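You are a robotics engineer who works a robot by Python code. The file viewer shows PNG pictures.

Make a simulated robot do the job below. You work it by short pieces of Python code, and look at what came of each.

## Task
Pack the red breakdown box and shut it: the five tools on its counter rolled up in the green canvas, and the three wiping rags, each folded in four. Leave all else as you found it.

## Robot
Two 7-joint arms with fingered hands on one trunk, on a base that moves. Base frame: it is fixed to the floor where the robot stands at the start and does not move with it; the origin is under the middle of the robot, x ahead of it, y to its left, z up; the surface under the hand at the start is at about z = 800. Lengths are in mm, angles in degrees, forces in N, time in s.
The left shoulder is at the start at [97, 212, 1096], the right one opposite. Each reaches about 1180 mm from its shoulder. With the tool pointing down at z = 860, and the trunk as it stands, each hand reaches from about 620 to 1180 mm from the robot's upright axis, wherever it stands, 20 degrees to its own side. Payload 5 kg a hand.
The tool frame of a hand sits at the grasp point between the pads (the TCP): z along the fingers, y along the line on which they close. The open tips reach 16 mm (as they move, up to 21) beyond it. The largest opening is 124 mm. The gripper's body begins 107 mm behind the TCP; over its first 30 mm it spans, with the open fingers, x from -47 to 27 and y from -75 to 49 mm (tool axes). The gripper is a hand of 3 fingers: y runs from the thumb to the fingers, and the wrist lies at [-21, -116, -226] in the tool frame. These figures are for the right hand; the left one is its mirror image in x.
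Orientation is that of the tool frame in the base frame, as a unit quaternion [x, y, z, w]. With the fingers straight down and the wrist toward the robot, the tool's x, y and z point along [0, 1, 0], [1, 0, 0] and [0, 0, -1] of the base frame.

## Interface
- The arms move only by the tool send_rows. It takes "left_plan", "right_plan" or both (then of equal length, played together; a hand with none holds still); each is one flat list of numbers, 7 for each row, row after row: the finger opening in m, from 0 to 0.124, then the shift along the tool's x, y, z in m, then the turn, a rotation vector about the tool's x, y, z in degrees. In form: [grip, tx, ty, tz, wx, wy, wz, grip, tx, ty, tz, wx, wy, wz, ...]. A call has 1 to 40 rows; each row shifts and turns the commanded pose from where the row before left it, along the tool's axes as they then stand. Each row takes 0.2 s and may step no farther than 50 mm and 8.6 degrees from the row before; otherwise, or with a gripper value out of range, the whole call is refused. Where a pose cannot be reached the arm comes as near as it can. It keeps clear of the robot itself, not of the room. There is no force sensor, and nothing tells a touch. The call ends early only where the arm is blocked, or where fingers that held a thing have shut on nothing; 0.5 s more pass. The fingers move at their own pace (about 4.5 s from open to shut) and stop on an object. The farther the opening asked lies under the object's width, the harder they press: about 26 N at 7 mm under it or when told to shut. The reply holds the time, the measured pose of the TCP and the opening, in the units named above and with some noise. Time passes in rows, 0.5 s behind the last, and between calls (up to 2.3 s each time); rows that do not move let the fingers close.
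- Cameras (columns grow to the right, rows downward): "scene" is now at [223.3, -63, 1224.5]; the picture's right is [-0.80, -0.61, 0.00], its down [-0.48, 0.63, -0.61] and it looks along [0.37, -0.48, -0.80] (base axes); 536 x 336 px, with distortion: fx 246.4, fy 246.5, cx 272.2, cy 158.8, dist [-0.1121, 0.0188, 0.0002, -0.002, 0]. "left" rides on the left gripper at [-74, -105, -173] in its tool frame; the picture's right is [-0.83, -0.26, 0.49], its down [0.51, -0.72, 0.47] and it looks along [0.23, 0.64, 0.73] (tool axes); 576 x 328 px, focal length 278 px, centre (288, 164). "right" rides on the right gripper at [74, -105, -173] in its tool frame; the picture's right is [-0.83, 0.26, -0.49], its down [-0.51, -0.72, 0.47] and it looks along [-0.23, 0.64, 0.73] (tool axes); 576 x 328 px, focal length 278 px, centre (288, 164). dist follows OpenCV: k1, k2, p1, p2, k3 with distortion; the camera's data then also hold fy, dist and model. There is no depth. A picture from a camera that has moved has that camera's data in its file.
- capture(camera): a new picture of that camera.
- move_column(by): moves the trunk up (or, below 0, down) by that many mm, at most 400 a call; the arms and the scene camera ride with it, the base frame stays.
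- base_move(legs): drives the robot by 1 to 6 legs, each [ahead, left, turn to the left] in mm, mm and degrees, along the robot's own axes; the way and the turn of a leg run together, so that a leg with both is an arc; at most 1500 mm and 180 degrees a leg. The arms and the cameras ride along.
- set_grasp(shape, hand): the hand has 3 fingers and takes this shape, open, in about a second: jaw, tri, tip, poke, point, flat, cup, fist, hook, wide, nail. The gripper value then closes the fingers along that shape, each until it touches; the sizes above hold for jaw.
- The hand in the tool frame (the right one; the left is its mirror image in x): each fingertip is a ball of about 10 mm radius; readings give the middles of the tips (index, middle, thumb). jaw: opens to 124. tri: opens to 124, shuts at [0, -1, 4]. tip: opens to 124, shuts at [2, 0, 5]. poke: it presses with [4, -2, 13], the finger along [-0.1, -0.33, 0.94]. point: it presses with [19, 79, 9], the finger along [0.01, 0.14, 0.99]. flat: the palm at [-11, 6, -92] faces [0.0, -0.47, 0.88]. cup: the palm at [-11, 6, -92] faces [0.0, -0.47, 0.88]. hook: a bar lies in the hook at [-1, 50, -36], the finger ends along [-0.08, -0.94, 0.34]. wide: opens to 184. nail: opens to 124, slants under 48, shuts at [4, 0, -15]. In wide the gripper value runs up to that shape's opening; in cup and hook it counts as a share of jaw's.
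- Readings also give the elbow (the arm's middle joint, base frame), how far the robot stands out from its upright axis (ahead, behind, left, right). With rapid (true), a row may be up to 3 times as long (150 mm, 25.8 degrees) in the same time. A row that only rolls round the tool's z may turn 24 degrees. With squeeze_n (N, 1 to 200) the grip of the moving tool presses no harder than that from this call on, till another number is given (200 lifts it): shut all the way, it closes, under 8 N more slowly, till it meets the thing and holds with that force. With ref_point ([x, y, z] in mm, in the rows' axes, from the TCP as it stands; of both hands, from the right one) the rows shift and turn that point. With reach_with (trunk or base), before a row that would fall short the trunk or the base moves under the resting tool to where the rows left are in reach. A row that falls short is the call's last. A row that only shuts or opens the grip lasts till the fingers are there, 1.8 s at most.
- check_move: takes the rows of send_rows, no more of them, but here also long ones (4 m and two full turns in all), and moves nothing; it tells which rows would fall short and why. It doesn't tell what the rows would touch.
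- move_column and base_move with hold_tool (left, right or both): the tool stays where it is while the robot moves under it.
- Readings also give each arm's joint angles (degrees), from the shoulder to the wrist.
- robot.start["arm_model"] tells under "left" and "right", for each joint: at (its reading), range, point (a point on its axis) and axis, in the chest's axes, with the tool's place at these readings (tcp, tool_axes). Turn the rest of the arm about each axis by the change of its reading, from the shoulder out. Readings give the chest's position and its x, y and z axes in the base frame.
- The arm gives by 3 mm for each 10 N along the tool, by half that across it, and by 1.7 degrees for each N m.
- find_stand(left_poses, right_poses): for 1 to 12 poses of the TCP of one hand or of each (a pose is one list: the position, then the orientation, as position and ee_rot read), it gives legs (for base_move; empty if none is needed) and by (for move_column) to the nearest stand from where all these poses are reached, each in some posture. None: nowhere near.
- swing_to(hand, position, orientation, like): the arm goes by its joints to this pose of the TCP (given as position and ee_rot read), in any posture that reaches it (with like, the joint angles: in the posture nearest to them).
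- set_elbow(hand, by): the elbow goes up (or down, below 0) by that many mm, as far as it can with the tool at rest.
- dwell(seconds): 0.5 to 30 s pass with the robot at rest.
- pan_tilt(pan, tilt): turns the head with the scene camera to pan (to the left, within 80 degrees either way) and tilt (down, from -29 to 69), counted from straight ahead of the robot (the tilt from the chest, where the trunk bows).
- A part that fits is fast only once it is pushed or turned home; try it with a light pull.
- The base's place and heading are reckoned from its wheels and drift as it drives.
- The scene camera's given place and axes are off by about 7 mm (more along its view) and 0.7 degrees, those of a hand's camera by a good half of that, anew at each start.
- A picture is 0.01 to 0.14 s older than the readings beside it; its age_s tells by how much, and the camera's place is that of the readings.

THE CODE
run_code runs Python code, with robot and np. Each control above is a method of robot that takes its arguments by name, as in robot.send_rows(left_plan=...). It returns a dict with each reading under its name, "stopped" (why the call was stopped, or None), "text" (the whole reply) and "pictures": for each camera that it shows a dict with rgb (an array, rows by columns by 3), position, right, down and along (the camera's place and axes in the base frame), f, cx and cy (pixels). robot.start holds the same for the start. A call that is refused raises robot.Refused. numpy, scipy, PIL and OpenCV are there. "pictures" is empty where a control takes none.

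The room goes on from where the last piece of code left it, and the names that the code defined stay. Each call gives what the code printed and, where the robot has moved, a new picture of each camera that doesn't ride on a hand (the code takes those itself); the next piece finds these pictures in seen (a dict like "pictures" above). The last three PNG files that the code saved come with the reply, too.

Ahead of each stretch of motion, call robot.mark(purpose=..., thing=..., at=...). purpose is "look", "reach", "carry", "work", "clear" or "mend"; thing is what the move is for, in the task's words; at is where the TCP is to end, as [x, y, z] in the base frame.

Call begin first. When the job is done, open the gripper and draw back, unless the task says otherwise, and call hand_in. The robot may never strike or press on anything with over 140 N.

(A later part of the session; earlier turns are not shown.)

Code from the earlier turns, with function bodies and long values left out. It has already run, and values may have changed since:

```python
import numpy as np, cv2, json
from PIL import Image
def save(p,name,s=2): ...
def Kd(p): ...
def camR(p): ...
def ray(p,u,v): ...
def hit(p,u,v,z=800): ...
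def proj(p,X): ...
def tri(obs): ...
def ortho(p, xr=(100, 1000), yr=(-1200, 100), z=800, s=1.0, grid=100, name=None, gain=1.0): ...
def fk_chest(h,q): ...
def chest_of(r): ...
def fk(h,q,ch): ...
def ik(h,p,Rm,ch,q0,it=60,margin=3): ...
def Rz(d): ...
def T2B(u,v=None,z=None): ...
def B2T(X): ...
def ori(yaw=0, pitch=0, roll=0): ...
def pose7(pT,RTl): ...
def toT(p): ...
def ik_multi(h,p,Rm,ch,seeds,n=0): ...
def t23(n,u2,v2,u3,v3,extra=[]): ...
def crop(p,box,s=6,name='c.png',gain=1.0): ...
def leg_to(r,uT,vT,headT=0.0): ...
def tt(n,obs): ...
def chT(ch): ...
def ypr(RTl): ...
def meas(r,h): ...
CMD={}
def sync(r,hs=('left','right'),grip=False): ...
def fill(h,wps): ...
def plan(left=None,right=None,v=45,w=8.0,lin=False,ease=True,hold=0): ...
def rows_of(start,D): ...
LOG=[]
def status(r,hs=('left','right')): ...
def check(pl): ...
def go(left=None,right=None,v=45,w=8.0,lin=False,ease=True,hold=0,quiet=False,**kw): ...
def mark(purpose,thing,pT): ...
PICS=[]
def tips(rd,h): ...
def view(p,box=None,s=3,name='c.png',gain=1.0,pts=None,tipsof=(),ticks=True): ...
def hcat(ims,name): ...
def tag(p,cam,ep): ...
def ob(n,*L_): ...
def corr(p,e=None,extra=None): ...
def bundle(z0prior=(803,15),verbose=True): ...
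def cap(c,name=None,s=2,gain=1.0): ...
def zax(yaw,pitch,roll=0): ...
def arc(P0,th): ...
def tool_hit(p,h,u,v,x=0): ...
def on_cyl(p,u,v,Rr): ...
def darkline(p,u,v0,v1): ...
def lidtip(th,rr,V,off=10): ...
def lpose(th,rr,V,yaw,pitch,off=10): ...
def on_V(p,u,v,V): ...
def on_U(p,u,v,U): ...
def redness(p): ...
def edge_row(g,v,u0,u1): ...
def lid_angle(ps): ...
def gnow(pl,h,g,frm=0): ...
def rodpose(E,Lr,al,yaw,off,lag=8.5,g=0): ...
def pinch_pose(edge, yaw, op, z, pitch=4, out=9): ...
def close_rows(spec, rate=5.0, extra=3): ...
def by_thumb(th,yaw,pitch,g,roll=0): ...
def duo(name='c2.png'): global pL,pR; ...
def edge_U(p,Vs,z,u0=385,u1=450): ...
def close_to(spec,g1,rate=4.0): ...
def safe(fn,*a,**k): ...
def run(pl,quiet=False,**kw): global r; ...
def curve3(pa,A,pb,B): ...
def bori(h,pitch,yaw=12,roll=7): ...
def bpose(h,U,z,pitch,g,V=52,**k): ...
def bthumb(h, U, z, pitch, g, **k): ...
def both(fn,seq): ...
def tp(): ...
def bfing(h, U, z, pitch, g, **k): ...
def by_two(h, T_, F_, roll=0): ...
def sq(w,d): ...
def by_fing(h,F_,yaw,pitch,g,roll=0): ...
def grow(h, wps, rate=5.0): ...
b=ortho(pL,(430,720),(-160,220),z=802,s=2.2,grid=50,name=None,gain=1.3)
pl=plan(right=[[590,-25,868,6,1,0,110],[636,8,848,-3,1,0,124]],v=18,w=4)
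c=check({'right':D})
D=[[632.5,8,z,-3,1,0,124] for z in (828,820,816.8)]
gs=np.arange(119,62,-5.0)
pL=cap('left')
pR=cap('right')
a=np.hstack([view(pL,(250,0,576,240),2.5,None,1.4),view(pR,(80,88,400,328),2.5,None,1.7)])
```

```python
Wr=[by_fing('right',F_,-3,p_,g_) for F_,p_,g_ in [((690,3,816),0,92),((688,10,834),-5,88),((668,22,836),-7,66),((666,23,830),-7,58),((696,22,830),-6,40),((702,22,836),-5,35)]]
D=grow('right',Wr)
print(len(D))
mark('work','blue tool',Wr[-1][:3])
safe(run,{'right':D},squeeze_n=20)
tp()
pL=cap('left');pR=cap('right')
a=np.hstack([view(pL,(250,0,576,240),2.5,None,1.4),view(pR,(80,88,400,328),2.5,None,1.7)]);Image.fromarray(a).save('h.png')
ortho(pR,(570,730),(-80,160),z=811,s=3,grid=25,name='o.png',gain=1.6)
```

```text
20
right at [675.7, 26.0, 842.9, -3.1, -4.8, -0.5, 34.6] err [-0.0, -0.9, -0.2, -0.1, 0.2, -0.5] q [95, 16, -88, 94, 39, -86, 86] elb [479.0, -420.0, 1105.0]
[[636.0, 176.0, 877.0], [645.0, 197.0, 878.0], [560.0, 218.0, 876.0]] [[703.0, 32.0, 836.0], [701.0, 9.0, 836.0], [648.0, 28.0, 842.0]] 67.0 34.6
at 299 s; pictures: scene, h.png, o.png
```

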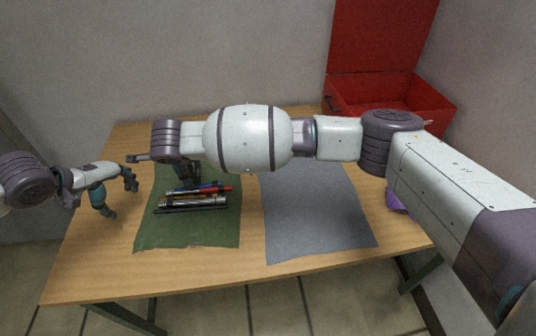

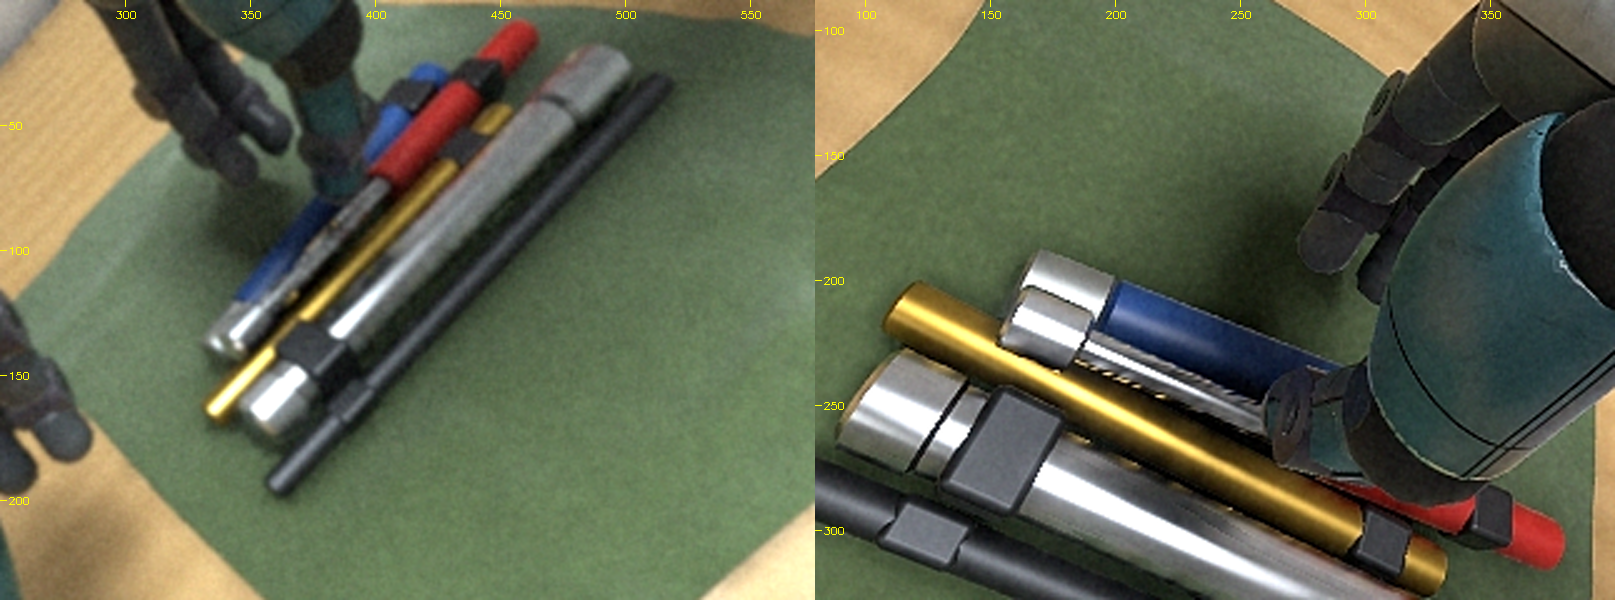

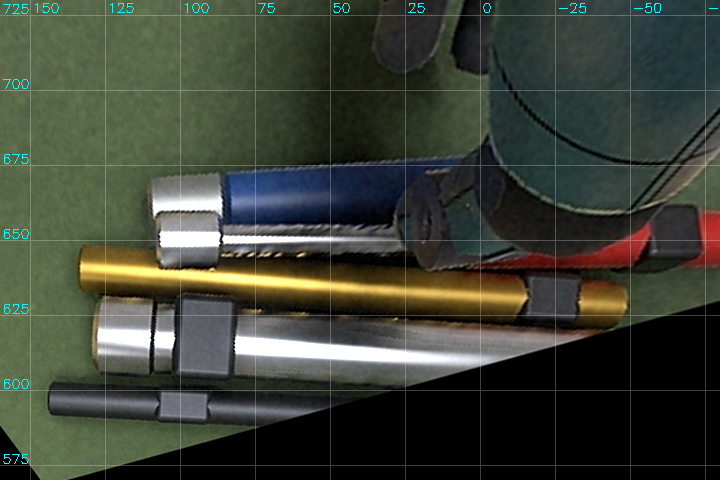

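```python
print([hit(pR,u,v,810.5).round(1).tolist() for u,v in [(377,306),(351,296)]], hit(pR,330,315,807.5))
e=hit(pR,377,306,810.5)
Wr=[[668,-20,856,-7,0,0,30],[e[0],e[1]+6,836,-12.5,1.8,0,29]]
Wl=[[680,150,880,-50,12,0,40],by_thumb((700,60,862),-70,20,22)]
pl=plan(left=Wl,right=Wr,v=30,w=7)
c=check(pl)
mark('reach','red tool',[e[0],e[1]+6,813])
if 'every row' in c['text']: safe(run,pl)
tp()
pL=cap('left');pR=cap('right')
a=np.hstack([view(pL,(150,0,576,328),2,None,1.4),view(pR,(80,0,480,328),2,None,1.7)]);Image.fromarray(a).save('h.png')
a=ortho(pR,(570,720),(-120,100),z=810.5,s=3.5,grid=25,name=None,gain=1.6);b=ortho(pL,(570,720),(-120,100),z=810.5,s=3.5,grid=25,name=None,gain=1.4)
Image.fromarray(np.hstack([np.asarray(b),np.asarray(a)])).save('o.png')
```

```text
[[651.6, -95.8, 810.5], [650.6, -65.8, 810.5]] [630.56080076 -49.37257237 807.5       ]
check(9 rows): every row is in reach
left fingertips at the last pose, as now bent (base frame): [[664.0, -258.0, 882.0], [687.0, -259.0, 882.0], [674.0, -177.0, 854.0]]
right fingertips at the last pose, as now bent (base frame): [[601.0, -329.0, 832.0], [588.0, -348.0, 832.0], [551.0, -305.0, 832.0]]
left at [706.0, 42.4, 872.6, -70.1, 19.9, -0.2, 20.5] err [-0.1, -0.8, 0.0, -0.1, -0.1, -0.2] q [87, 51, -75, 90, 120, -42, -61] elb [284.0, 442.0, 1115.0]
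right at [652.0, -90.4, 835.6, -12.2, 1.9, -0.4, 29.4] err [0.4, -0.6, -0.4, 0.3, 0.1, -0.4] q [94, 28, -90, 108, 30, -91, 97] elb [450.0, -518.0, 1098.0]
[[705.0, 20.0, 875.0], [727.0, 29.0, 875.0], [700.0, 59.0, 862.0]] [[677.0, -88.0, 831.0], [673.0, -110.0, 832.0], [628.0, -84.0, 832.0]] 20.5 29.4
at 301 s; pictures: scene, h.png, o.png
```

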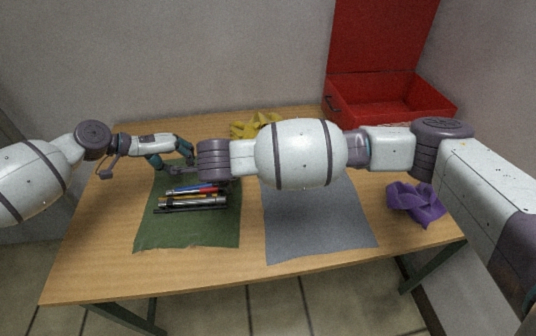

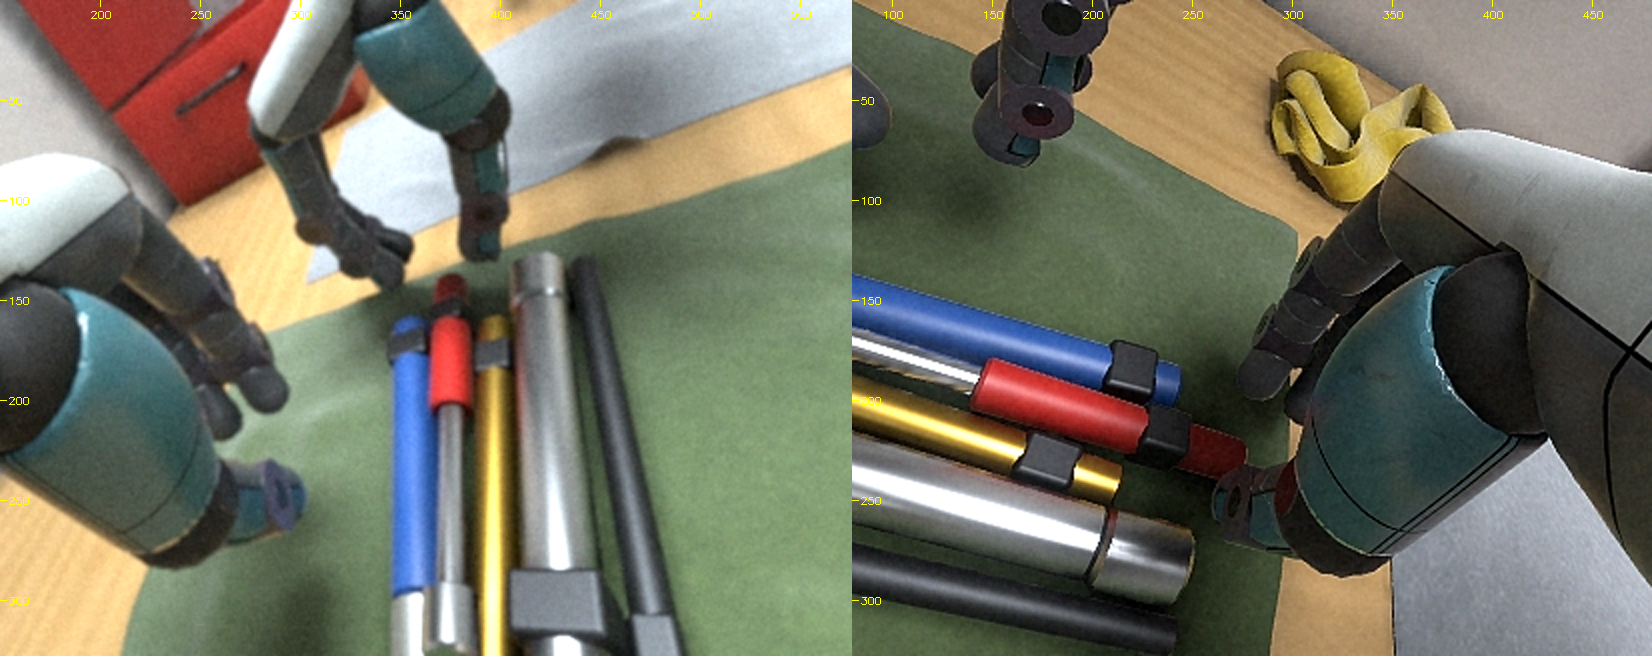

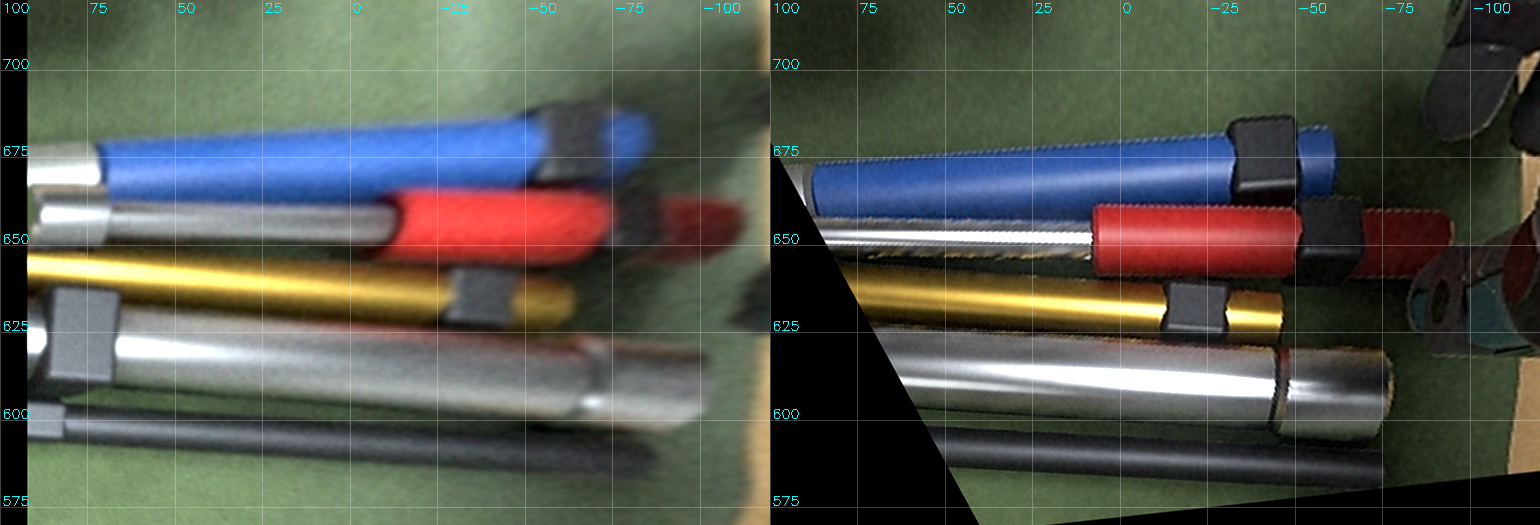

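```python
u0,v0=651.5,-88.5
Dr=np.array([[u0,v0,z,-12.5,1.8,0,g] for z,g in [(827,27),(818,27),(813.2,27),(813.0,22),(812.9,16),(812.8,9)]]+[[u0-d*0.15,v0-d*0.3,812.8+d,-12.5,1.8,0,9] for d in (0,3,8,14,18)],float)
L0_=CMD['left'].copy(); L1_=np.array(by_thumb((698,28,845),-70,20,22)); L2_=np.array(by_thumb((696,25,818),-70,20,22))
Dl=np.array([L0_+(L1_-L0_)*f for f in (.3,.7,1)]+[L1_+(L2_-L1_)*f for f in (.4,.8,1,1,1,1,1,1)])
mark('work','red tool',Dr[-1][:3])
safe(run,{'left':Dl,'right':Dr},squeeze_n=18)
tp()
pL=cap('left');pR=cap('right')
a=np.hstack([view(pL,(150,0,576,328),2,None,1.4),view(pR,(0,0,400,328),2,None,1.7)]);Image.fromarray(a).save('h.png')
```

```text
left at [701.6, 8.1, 828.3, -70.0, 20.0, -0.2, 20.5] err [-0.6, -0.0, -0.3, -0.0, 0.0, -0.2] q [84, 48, -77, 89, 118, -38, -61] elb [294.0, 424.0, 1093.0]
right at [648.9, -94.3, 830.7, -12.3, 2.0, -0.3, 12.5] err [0.1, -0.4, -0.1, 0.2, 0.2, -0.3] q [93, 28, -91, 109, 29, -91, 98] elb [447.0, -521.0, 1097.0]
[[701.0, -14.0, 831.0], [723.0, -5.0, 831.0], [695.0, 25.0, 818.0]] [[668.0, -90.0, 827.0], [656.0, -112.0, 829.0], [637.0, -92.0, 828.0]] 20.5 12.5
at 305 s; pictures: scene, h.png
```

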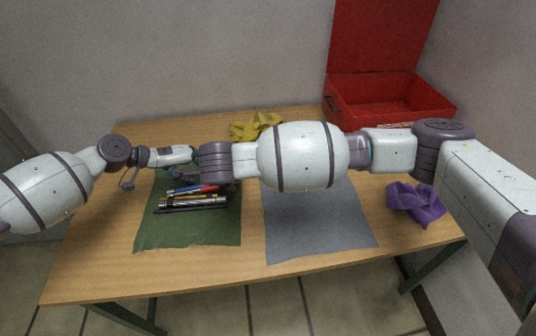

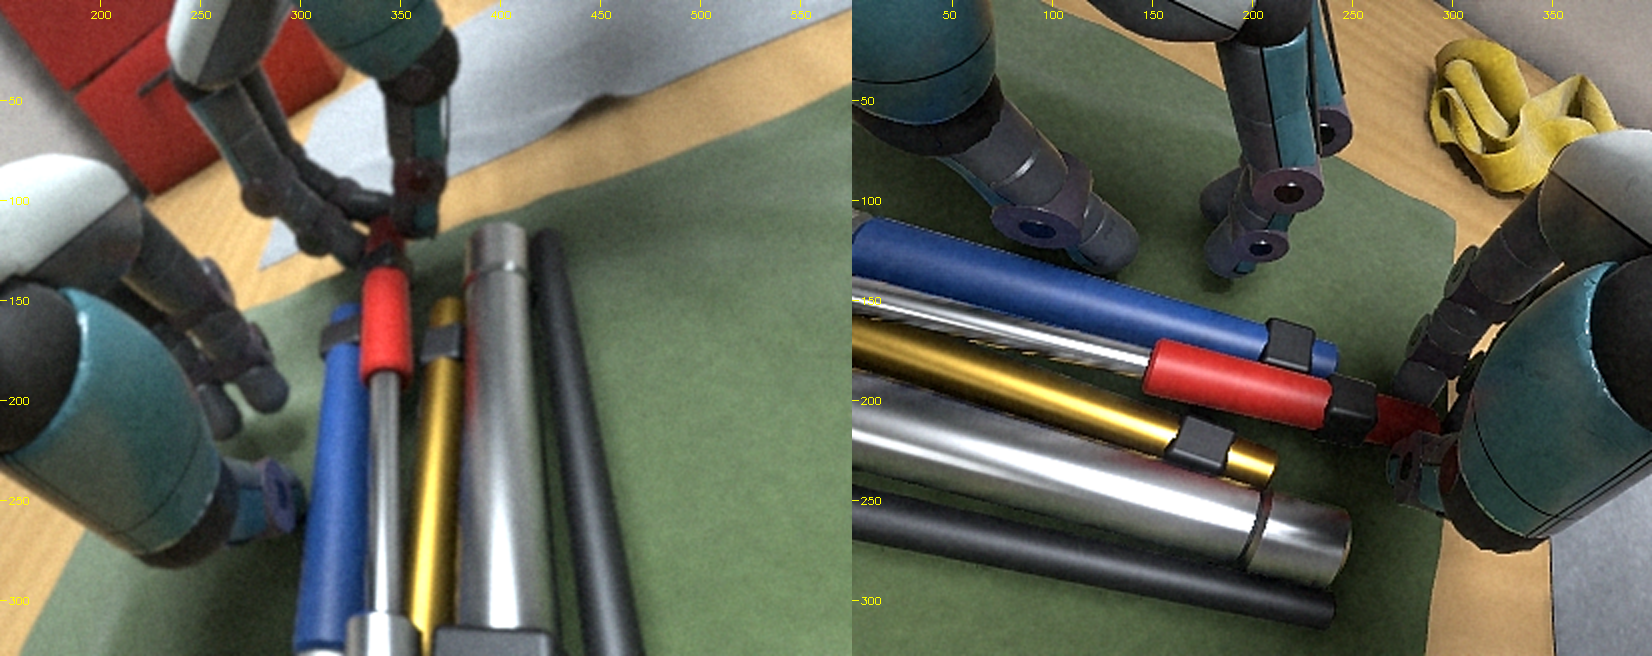

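```python
Wl=[by_thumb((690,25,817),-70,20,22),by_thumb((673,25,817),-70,20,22)]
Wr=[[636,-95,833,-16.5,1.8,0,9],[627,-96,833,-19.5,1.8,0,9]]
mark('work','blue tool',Wl[-1][:3])
safe(go,left=Wl,right=Wr,v=7,w=3,lin=True)
tp()
pL=cap('left');pR=cap('right')
a=np.hstack([view(pL,(150,0,576,328),2,None,1.4),view(pR,(0,0,400,328),2,None,1.7)]);Image.fromarray(a).save('h.png')
```

```text
left at [679.6, 8.6, 827.6, -70.1, 19.9, -0.1, 22.1] err [0.4, 0.5, 0.0, -0.1, -0.1, -0.1] q [84, 50, -78, 93, 118, -36, -60] elb [282.0, 436.0, 1099.0]
right at [626.1, -96.5, 832.6, -19.5, 2.1, -0.3, 9.9] err [-0.9, -0.5, -0.4, -0.0, 0.3, -0.3] q [91, 27, -90, 111, 29, -99, 104] elb [445.0, -512.0, 1084.0]
[[679.0, -14.0, 830.0], [701.0, -5.0, 830.0], [674.0, 26.0, 817.0]] [[645.0, -94.0, 828.0], [633.0, -115.0, 829.0], [614.0, -93.0, 829.0]] 22.1 9.9
at 307 s; pictures: scene, h.png
```

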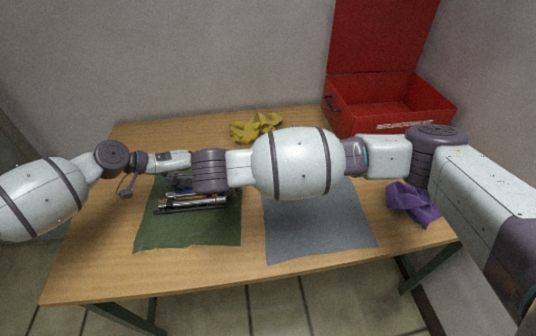

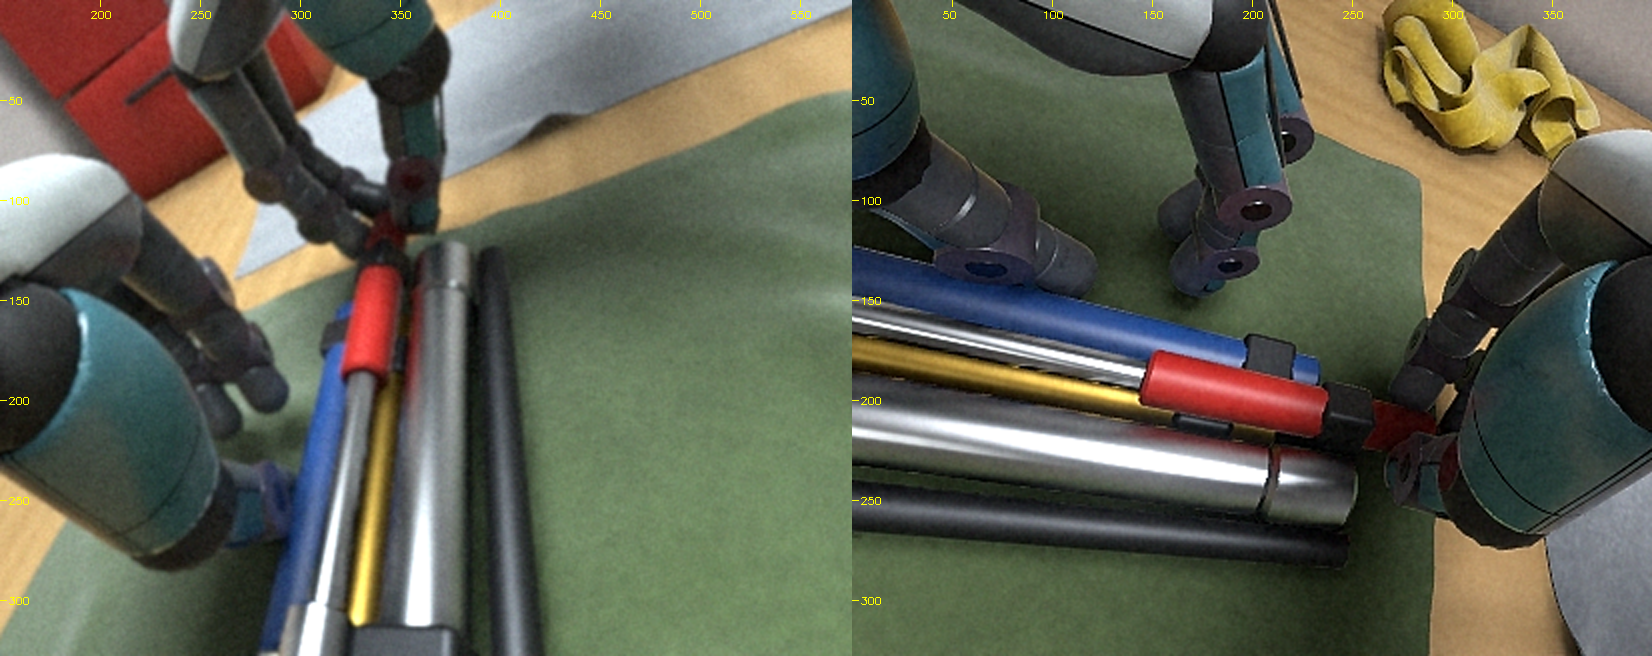

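```python
a=ortho(pR,(570,700),(-120,130),z=811,s=3.3,grid=25,name=None,gain=1.6);b=ortho(pL,(570,700),(-120,130),z=815,s=3.3,grid=25,name=None,gain=1.4)
Image.fromarray(np.hstack([np.asarray(b),np.asarray(a)])).save('o.png')
print(hit(pR,146,188,826),hit(pR,248,209,828))
```

```text
[631.39644524   0.30751425 826.        ] [629.05093215 -66.4231629  828.        ]
at 307 s; pictures: o.png
```

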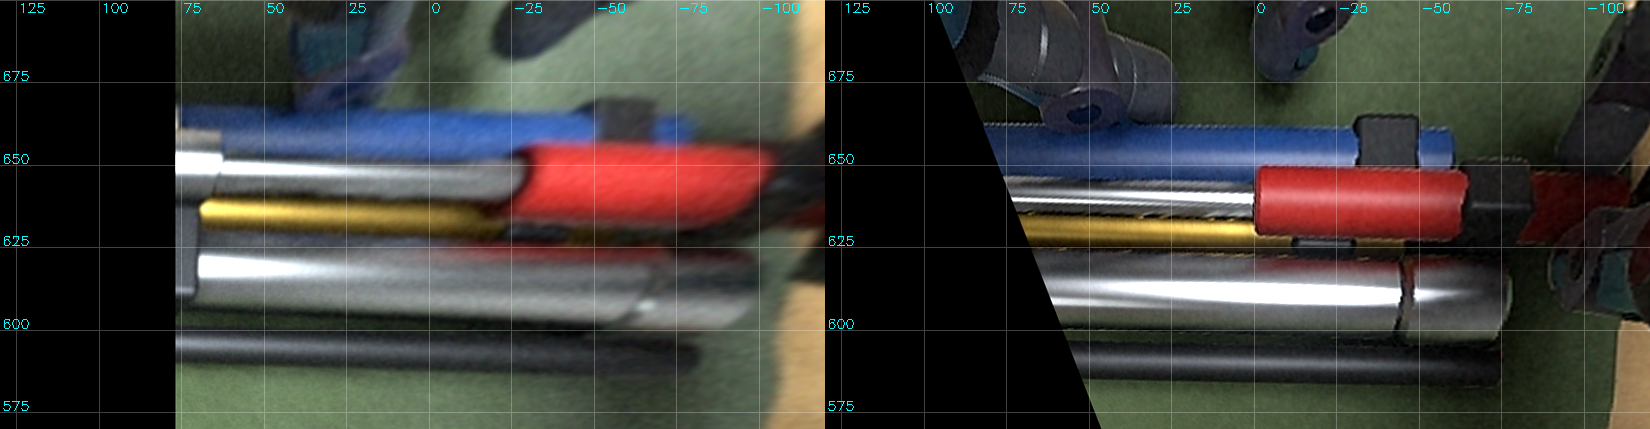

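```python
l0=np.array(by_thumb((671,25,817),-70,20,22)); 
Dr=np.array([[627,-96,z,-19.5,1.8,0,g] for z,g in [(831,9),(829,9),(829,20),(829,25),(829.5,30),(833,35)]],float)
Dl=np.array([l0]*6)
mark('carry','red tool',Dr[1][:3])
safe(run,{'left':Dl,'right':Dr})
mark('clear','red tool',[600,-100,870])
safe(go,left=[by_thumb((682,27,822),-70,20,26),by_thumb((685,50,865),-60,16,36)],right=[[626,-106,840,-19,1.8,0,40],[615,-108,872,-10,1,0,50]],v=[8,22])
tp()
pL=cap('left');pR=cap('right')
a=np.hstack([view(pL,(150,0,576,328),2,None,1.4),view(pR,(0,0,400,328),2,None,1.7)]);Image.fromarray(a).save('h.png')
```

```text
left at [677.3, 8.5, 828.2, -70.1, 19.9, -0.2, 20.1] err [0.1, 0.4, 0.6, -0.1, -0.1, -0.2] q [84, 51, -78, 93, 118, -36, -60] elb [281.0, 438.0, 1100.0]
right at [626.3, -96.6, 832.8, -19.5, 2.1, -0.3, 35.6] err [-0.7, -0.6, -0.2, -0.0, 0.3, -0.3] q [92, 27, -90, 111, 29, -99, 104] elb [447.0, -512.0, 1087.0]
left at [698.4, 27.9, 875.7, -60.1, 15.9, 0.1, 33.0] err [0.7, -0.1, -0.5, -0.1, -0.1, 0.1] q [95, 54, -86, 98, 104, -31, -36] elb [287.0, 453.0, 1153.0]
right at [615.1, -108.7, 872.1, -10.1, 1.2, -0.2, 50.5] err [0.1, -0.7, 0.1, -0.1, 0.2, -0.2] q [95, 32, -89, 117, 32, -94, 97] elb [442.0, -548.0, 1114.0]
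[[705.0, 1.0, 879.0], [725.0, 12.0, 879.0], [685.0, 51.0, 864.0]] [[652.0, -106.0, 869.0], [646.0, -129.0, 867.0], [580.0, -103.0, 869.0]] 33.0 50.5
at 311 s; pictures: scene, h.png
```

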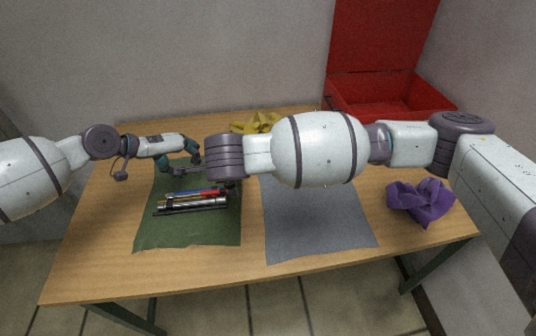

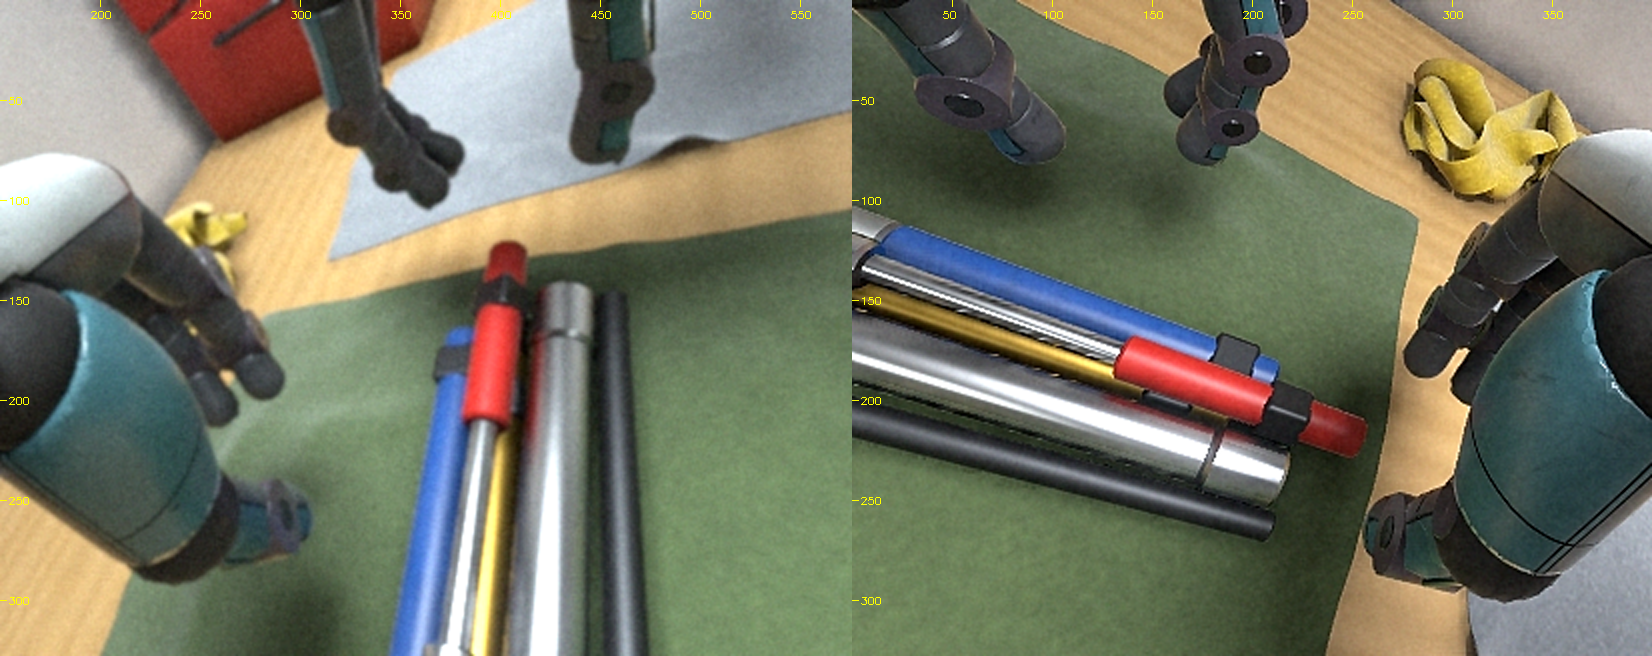

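```python
for l in LOG:
    if 165<l['t']<197:
        s=''
        for h in ('left','right'):
            t=tips(l,h); m=meas(l,h)
            s+=f" {h[0]}: th {t[2].round(0).tolist()} fi {t[:2].mean(0).round(0).tolist()} ypr {m[3:6].round(0).tolist()} g {m[6]:.0f} |"
        print(l['t'],s)
ims=[]
for i in (90,94,97,103):
    ims.append(np.hstack([view(corr(PICS[i]),(100,0,576,328),1,None,1.3,ticks=False),view(corr(PICS[i+1]),(0,0,476,328),1,None,1.6,ticks=False)]))
Image.fromarray(np.vstack([np.hstack(ims[:2]),np.hstack(ims[2:])])).save('h.png')
```

```text
166.1  l: th [416.0, 94.0, 825.0] fi [463.0, 80.0, 827.0] ypr [-20.0, 4.0, 0.0] g 31 | r: th [444.0, -50.0, 832.0] fi [460.0, -48.0, 830.0] ypr [20.0, 1.0, -0.0] g 6 |
167.5  l: th [393.0, 106.0, 839.0] fi [455.0, 92.0, 847.0] ypr [-16.0, 9.0, -0.0] g 43 | r: th [461.0, -52.0, 867.0] fi [477.0, -51.0, 865.0] ypr [19.0, -0.0, 0.0] g 6 |
169.3  l: th [406.0, 92.0, 821.0] fi [460.0, 60.0, 836.0] ypr [-35.0, 16.0, 0.0] g 43 | r: th [481.0, -53.0, 886.0] fi [497.0, -52.0, 884.0] ypr [18.0, 0.0, -0.0] g 6 |
171.4  l: th [426.0, 56.0, 821.0] fi [484.0, 36.0, 843.0] ypr [-22.0, 22.0, -0.0] g 43 | r: th [481.0, -53.0, 886.0] fi [497.0, -52.0, 884.0] ypr [18.0, 0.0, -0.0] g 6 |
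174.0  l: th [427.0, 150.0, 867.0] fi [455.0, 54.0, 864.0] ypr [-75.0, -0.0, 0.0] g 78 | r: th [456.0, -63.0, 845.0] fi [472.0, -62.0, 843.0] ypr [20.0, 0.0, -0.0] g 6 |
176.5  l: th [424.0, 125.0, 815.0] fi [453.0, 42.0, 814.0] ypr [-73.0, -0.0, 0.0] g 68 | r: th [455.0, -64.0, 838.0] fi [470.0, -62.0, 835.0] ypr [20.0, 0.0, 14.0] g 6 |
178.6  l: th [438.0, 75.0, 817.0] fi [452.0, 48.0, 814.0] ypr [-73.0, -0.0, 0.0] g 27 | r: th [454.0, -64.0, 838.0] fi [470.0, -61.0, 835.0] ypr [20.0, 0.0, 14.0] g 4 |
180.8  l: th [442.0, 65.0, 817.0] fi [451.0, 50.0, 815.0] ypr [-73.0, -0.0, 0.0] g 10 | r: th [454.0, -63.0, 839.0] fi [469.0, -60.0, 835.0] ypr [20.0, 0.0, 14.0] g 4 |
181.6  l: th [442.0, 64.0, 815.0] fi [451.0, 50.0, 815.0] ypr [-73.0, -0.0, 0.0] g 6 | r: th [454.0, -64.0, 839.0] fi [469.0, -60.0, 835.0] ypr [20.0, 0.0, 14.0] g 4 |
183.1  l: th [447.0, 72.0, 837.0] fi [456.0, 60.0, 836.0] ypr [-68.0, 2.0, -0.0] g 3 | r: th [455.0, -63.0, 839.0] fi [470.0, -60.0, 835.0] ypr [20.0, 0.0, 14.0] g 4 |
185.1  l: th [478.0, 102.0, 868.0] fi [486.0, 93.0, 866.0] ypr [-55.0, 2.0, 0.0] g 1 | r: th [474.0, -63.0, 872.0] fi [490.0, -61.0, 869.0] ypr [16.0, 0.0, 8.0] g 4 |
187.4  l: th [538.0, 100.0, 884.0] fi [548.0, 92.0, 881.0] ypr [-46.0, -2.0, 0.0] g 1 | r: th [533.0, -63.0, 885.0] fi [548.0, -62.0, 880.0] ypr [14.0, -5.0, 5.0] g 4 |
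190.1  l: th [606.0, 100.0, 849.0] fi [616.0, 95.0, 843.0] ypr [-38.0, -14.0, -0.0] g 1 | r: th [601.0, -64.0, 851.0] fi [614.0, -63.0, 843.0] ypr [10.0, -20.0, 3.0] g 4 |
194.0  l: th [623.0, 98.0, 848.0] fi [632.0, 92.0, 841.0] ypr [-45.0, -14.0, 0.0] g 1 | r: th [621.0, -64.0, 851.0] fi [632.0, -55.0, 845.0] ypr [55.0, -15.0, -14.0] g 4 |
196.6  l: th [631.0, 128.0, 890.0] fi [680.0, 97.0, 883.0] ypr [-35.0, -5.0, 0.0] g 39 | r: th [631.0, -101.0, 889.0] fi [681.0, -65.0, 884.0] ypr [40.0, -5.0, -5.0] g 40 |
at 311 s; pictures: h.png
```

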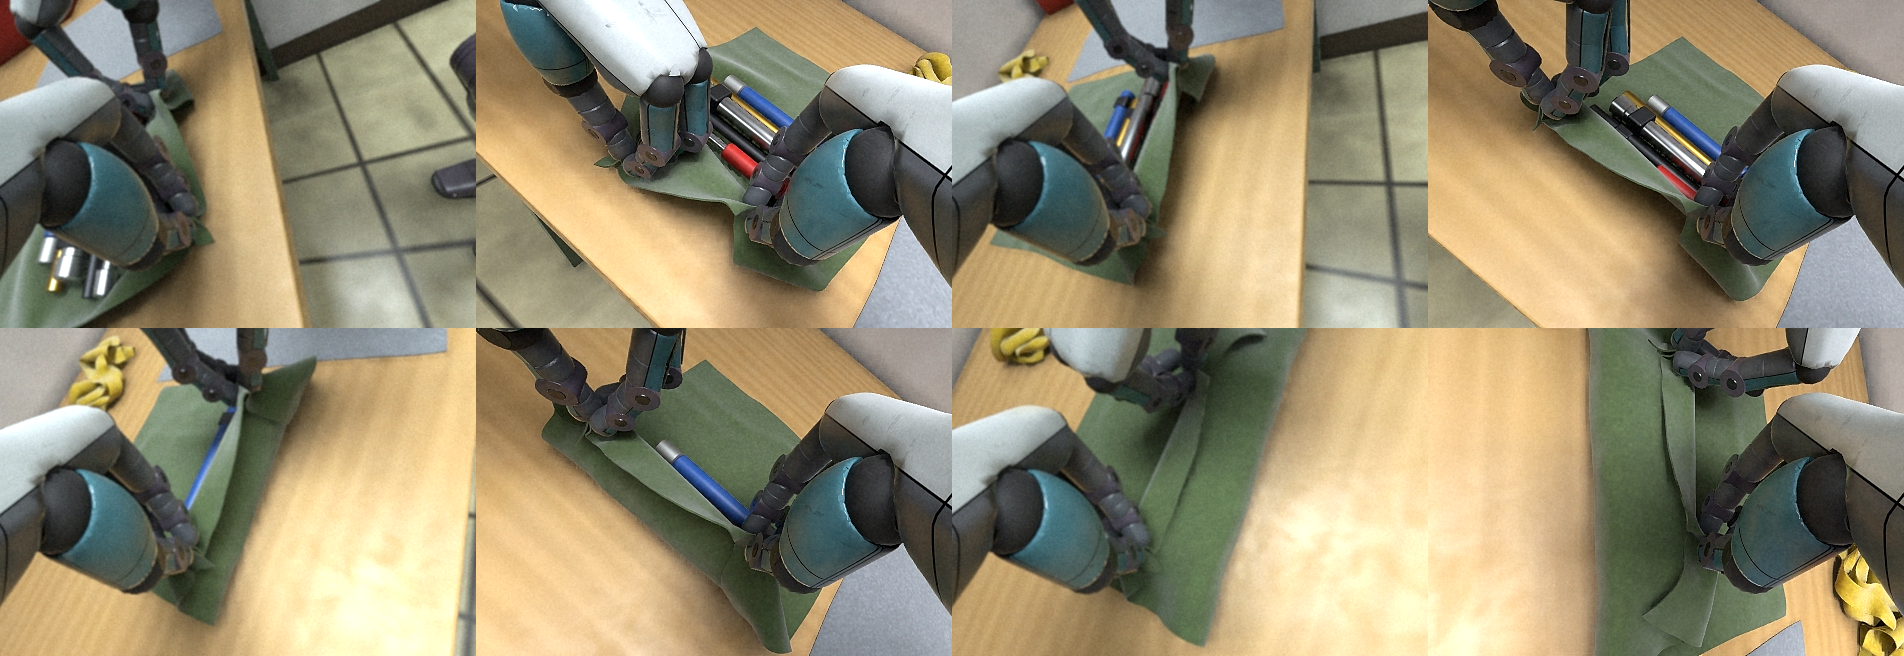

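```python
Wl=[[600,100,885,-78,6,0,50],by_thumb((501,168,848),-92,0,57)]
Wr=[[545,-85,882,35,1,0,55],by_thumb((474,-90,845),82,0,57)]
pl=plan(left=Wl,right=Wr,v=40,w=8.3)
c=check(pl)
```

```text
check(12 rows): every row is in reach
left fingertips at the last pose, as now bent (base frame): [[495.0, -82.0, 847.0], [516.0, -91.0, 847.0], [524.0, -34.0, 848.0]]
right fingertips at the last pose, as now bent (base frame): [[436.0, -188.0, 844.0], [457.0, -200.0, 844.0], [409.0, -255.0, 846.0]]
at 311 s; pictures: scene
```

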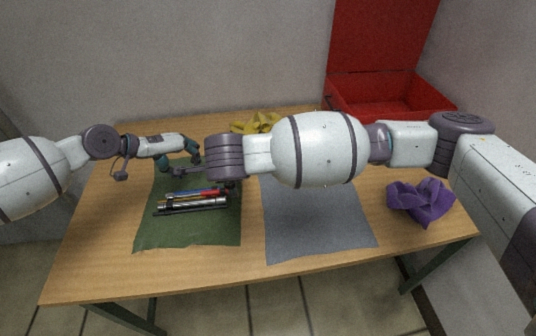

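```python
mark('reach','green canvas',Wr[-1][:3])
safe(run,pl)
tp()
def look2(xr,yr,z=801.5,s=3,g=25,gl=1.4,gr=1.7,raw=True):
    global pL,pR
    pL=cap('left');pR=cap('right')
    if raw: Image.fromarray(np.hstack([view(pL,(100,0,576,328),1.7,None,gl),view(pR,(0,0,476,328),1.7,None,gr)])).save('h.png')
    if xr:
        yl,yr_=(yr if isinstance(yr[0],tuple) else (yr,yr))
        a=ortho(pR,xr,yr_,z=z,s=s,grid=g,name=None,gain=gr);b=ortho(pL,xr,yl,z=z+4,s=s,grid=g,name=None,gain=gl)
        Image.fromarray(np.hstack([np.asarray(b),np.asarray(a)])).save('o.png')
look2((430,600),((0,225),(-150,75)))
```

```text
left at [499.2, 130.9, 852.0, -92.1, -0.2, 0.2, 54.5] err [-0.5, 0.8, 0.2, -0.1, -0.2, 0.2] q [93, 68, -87, 113, 108, -56, -62] elb [189.0, 515.0, 1183.0]
right at [478.6, -53.3, 848.7, 82.0, 0.0, -0.1, 56.4] err [-0.7, -0.9, -0.1, -0.0, 0.0, -0.1] q [107, 38, -106, 121, 67, -39, 10] elb [438.0, -594.0, 1196.0]
[[489.0, 94.0, 847.0], [514.0, 92.0, 847.0], [501.0, 170.0, 848.0]] [[475.0, -14.0, 844.0], [499.0, -17.0, 844.0], [474.0, -93.0, 845.0]] 54.5 56.4
at 314 s; pictures: scene, h.png, o.png
```

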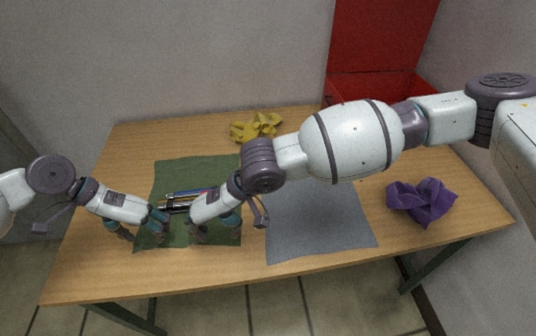

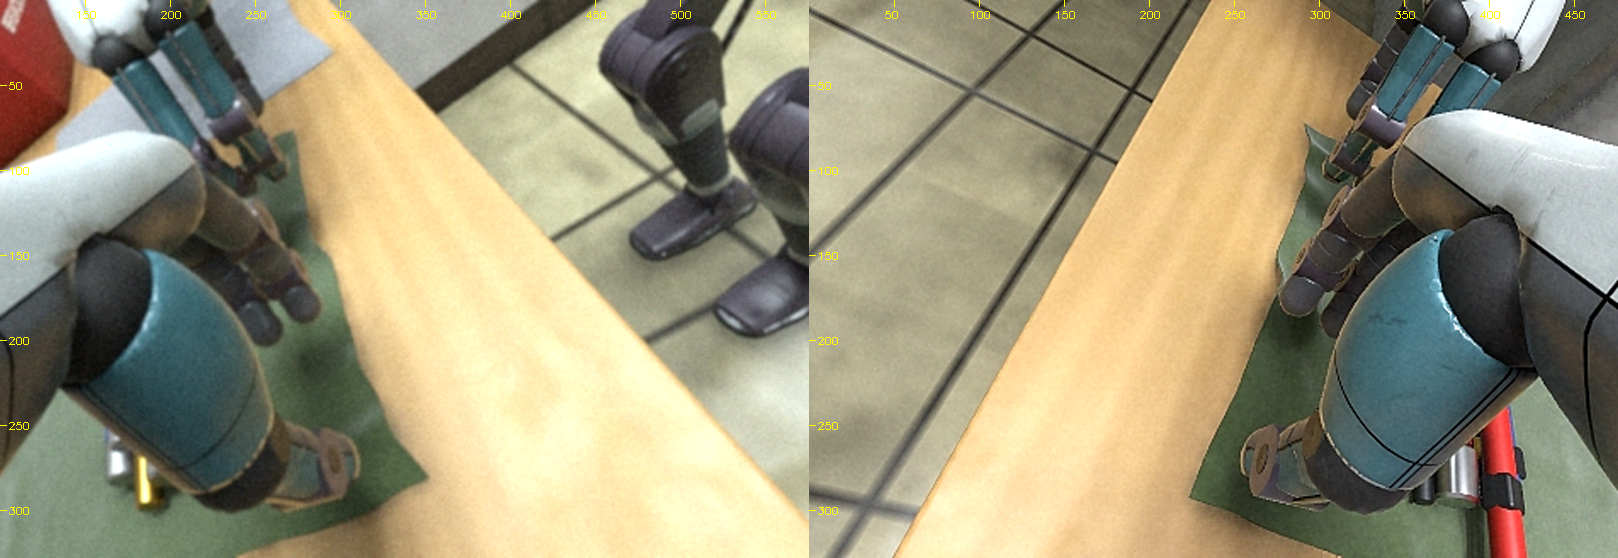

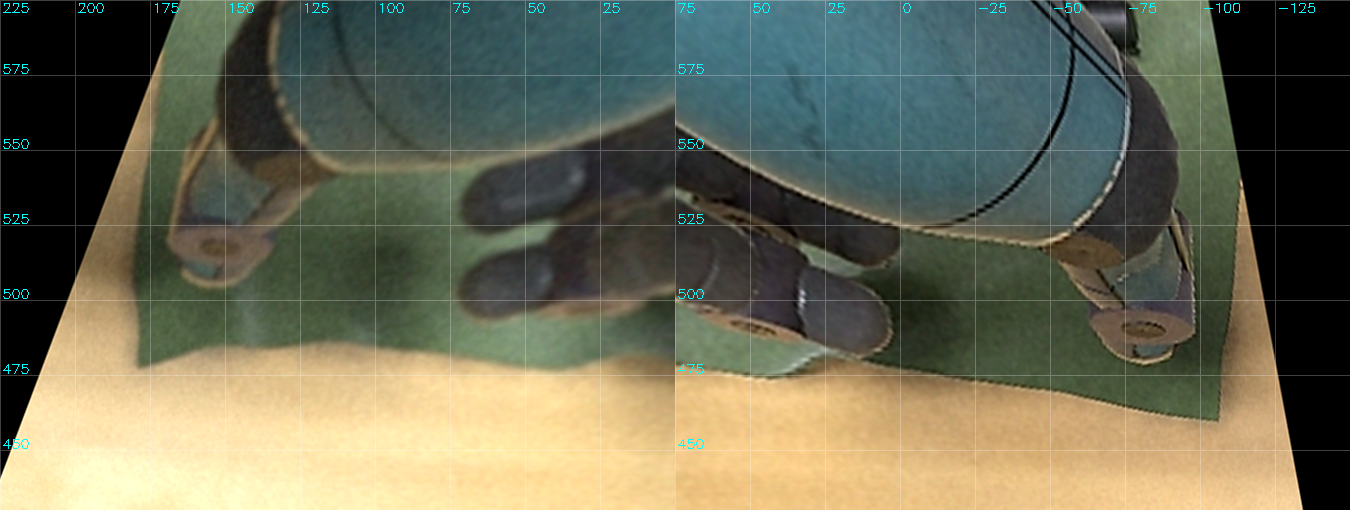

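```python
Wl=[by_thumb((499,168,822),-86,-0.5,57),by_thumb((499,168,812),-86,-0.5,57)]
Wr=[by_thumb((479,-94,818),78,-0.5,57),by_thumb((479,-94,807.5),78,-0.5,57)]
safe(go,left=Wl,right=Wr,v=[14,5],w=4,lin=True,squeeze_n=25)
tp()
```

```text
left at [501.5, 129.2, 819.3, -86.2, -0.1, -0.0, 54.8] err [-0.1, -0.9, 3.8, -0.2, 0.4, -0.0] q [91, 67, -89, 112, 106, -50, -58] elb [188.0, 514.0, 1176.0]
right at [486.2, -57.1, 814.4, 77.9, -0.2, -0.1, 56.4] err [-0.8, -0.3, 3.4, -0.1, 0.3, -0.1] q [103, 38, -106, 118, 61, -39, 15] elb [432.0, -594.0, 1169.0]
[[495.0, 92.0, 814.0], [521.0, 92.0, 814.0], [499.0, 168.0, 815.0]] [[486.0, -18.0, 810.0], [509.0, -23.0, 809.0], [479.0, -96.0, 811.0]] 54.8 56.4
at 316 s; pictures: scene
```

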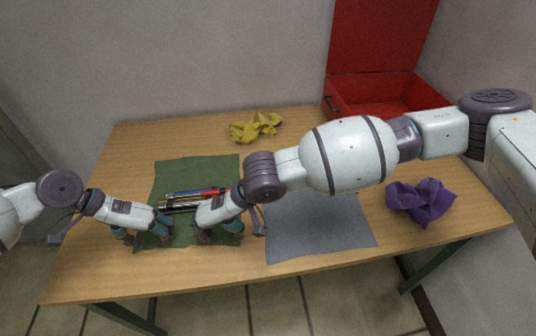

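```python
pl=close_to({'left':(1,-2.0,0),'right':(1,-2.0,0)},0,rate=4.8)
for h in pl: pl[h]=np.vstack([pl[h],pl[h][-1:]])
mark('reach','green canvas',pl['right'][-1][:3])
safe(run,pl,squeeze_n=25)
tp(); look2(None,None)
```

```text
left at [503.0, 102.3, 818.1, -86.2, -0.6, -0.1, 5.9] err [-0.6, 0.7, 4.6, -0.2, -0.1, -0.1] q [91, 65, -89, 113, 102, -49, -54] elb [205.0, 505.0, 1169.0]
right at [492.0, -29.3, 812.7, 77.9, -0.4, 0.0, 4.3] err [-0.8, -0.3, 3.7, -0.1, 0.1, 0.0] q [103, 34, -106, 116, 60, -39, 16] elb [447.0, -568.0, 1166.0]
[[495.0, 91.0, 814.0], [519.0, 97.0, 817.0], [502.0, 109.0, 817.0]] [[484.0, -21.0, 809.0], [508.0, -28.0, 812.0], [493.0, -33.0, 814.0]] 5.9 4.3
at 319 s; pictures: scene, h.png
```

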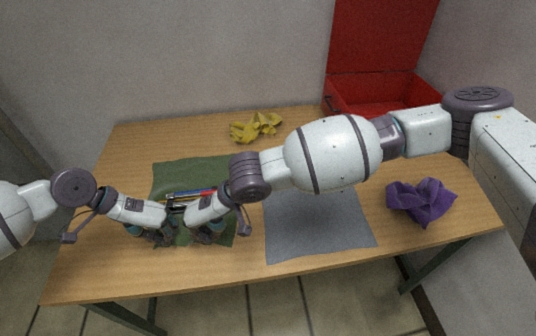

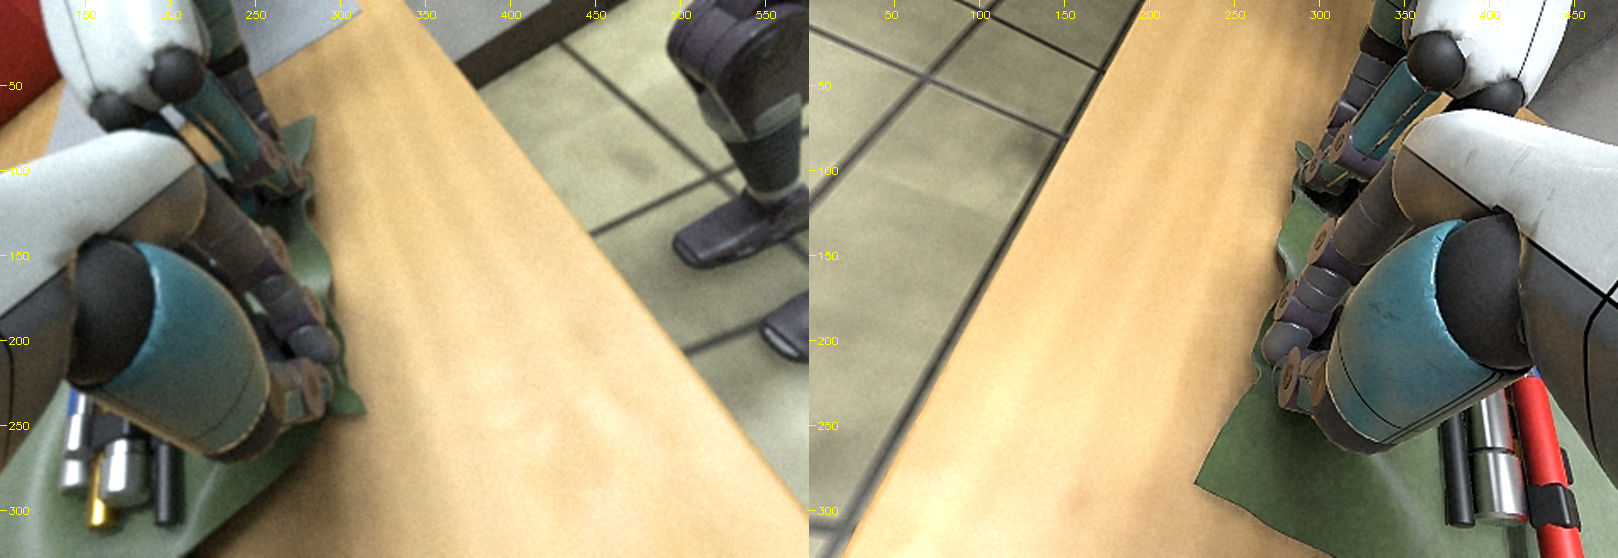

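```python
a=np.hstack([view(pL,(220,60,340,270),4.5,None,2.0),view(pR,(215,60,335,270),4.5,None,2.4)]);Image.fromarray(a).save('h.png')
ps=cap('scene'); view(ps,(120,170,260,260),8,'s.png',1.5)
```

```text
at 319 s; pictures: h.png, s.png
```

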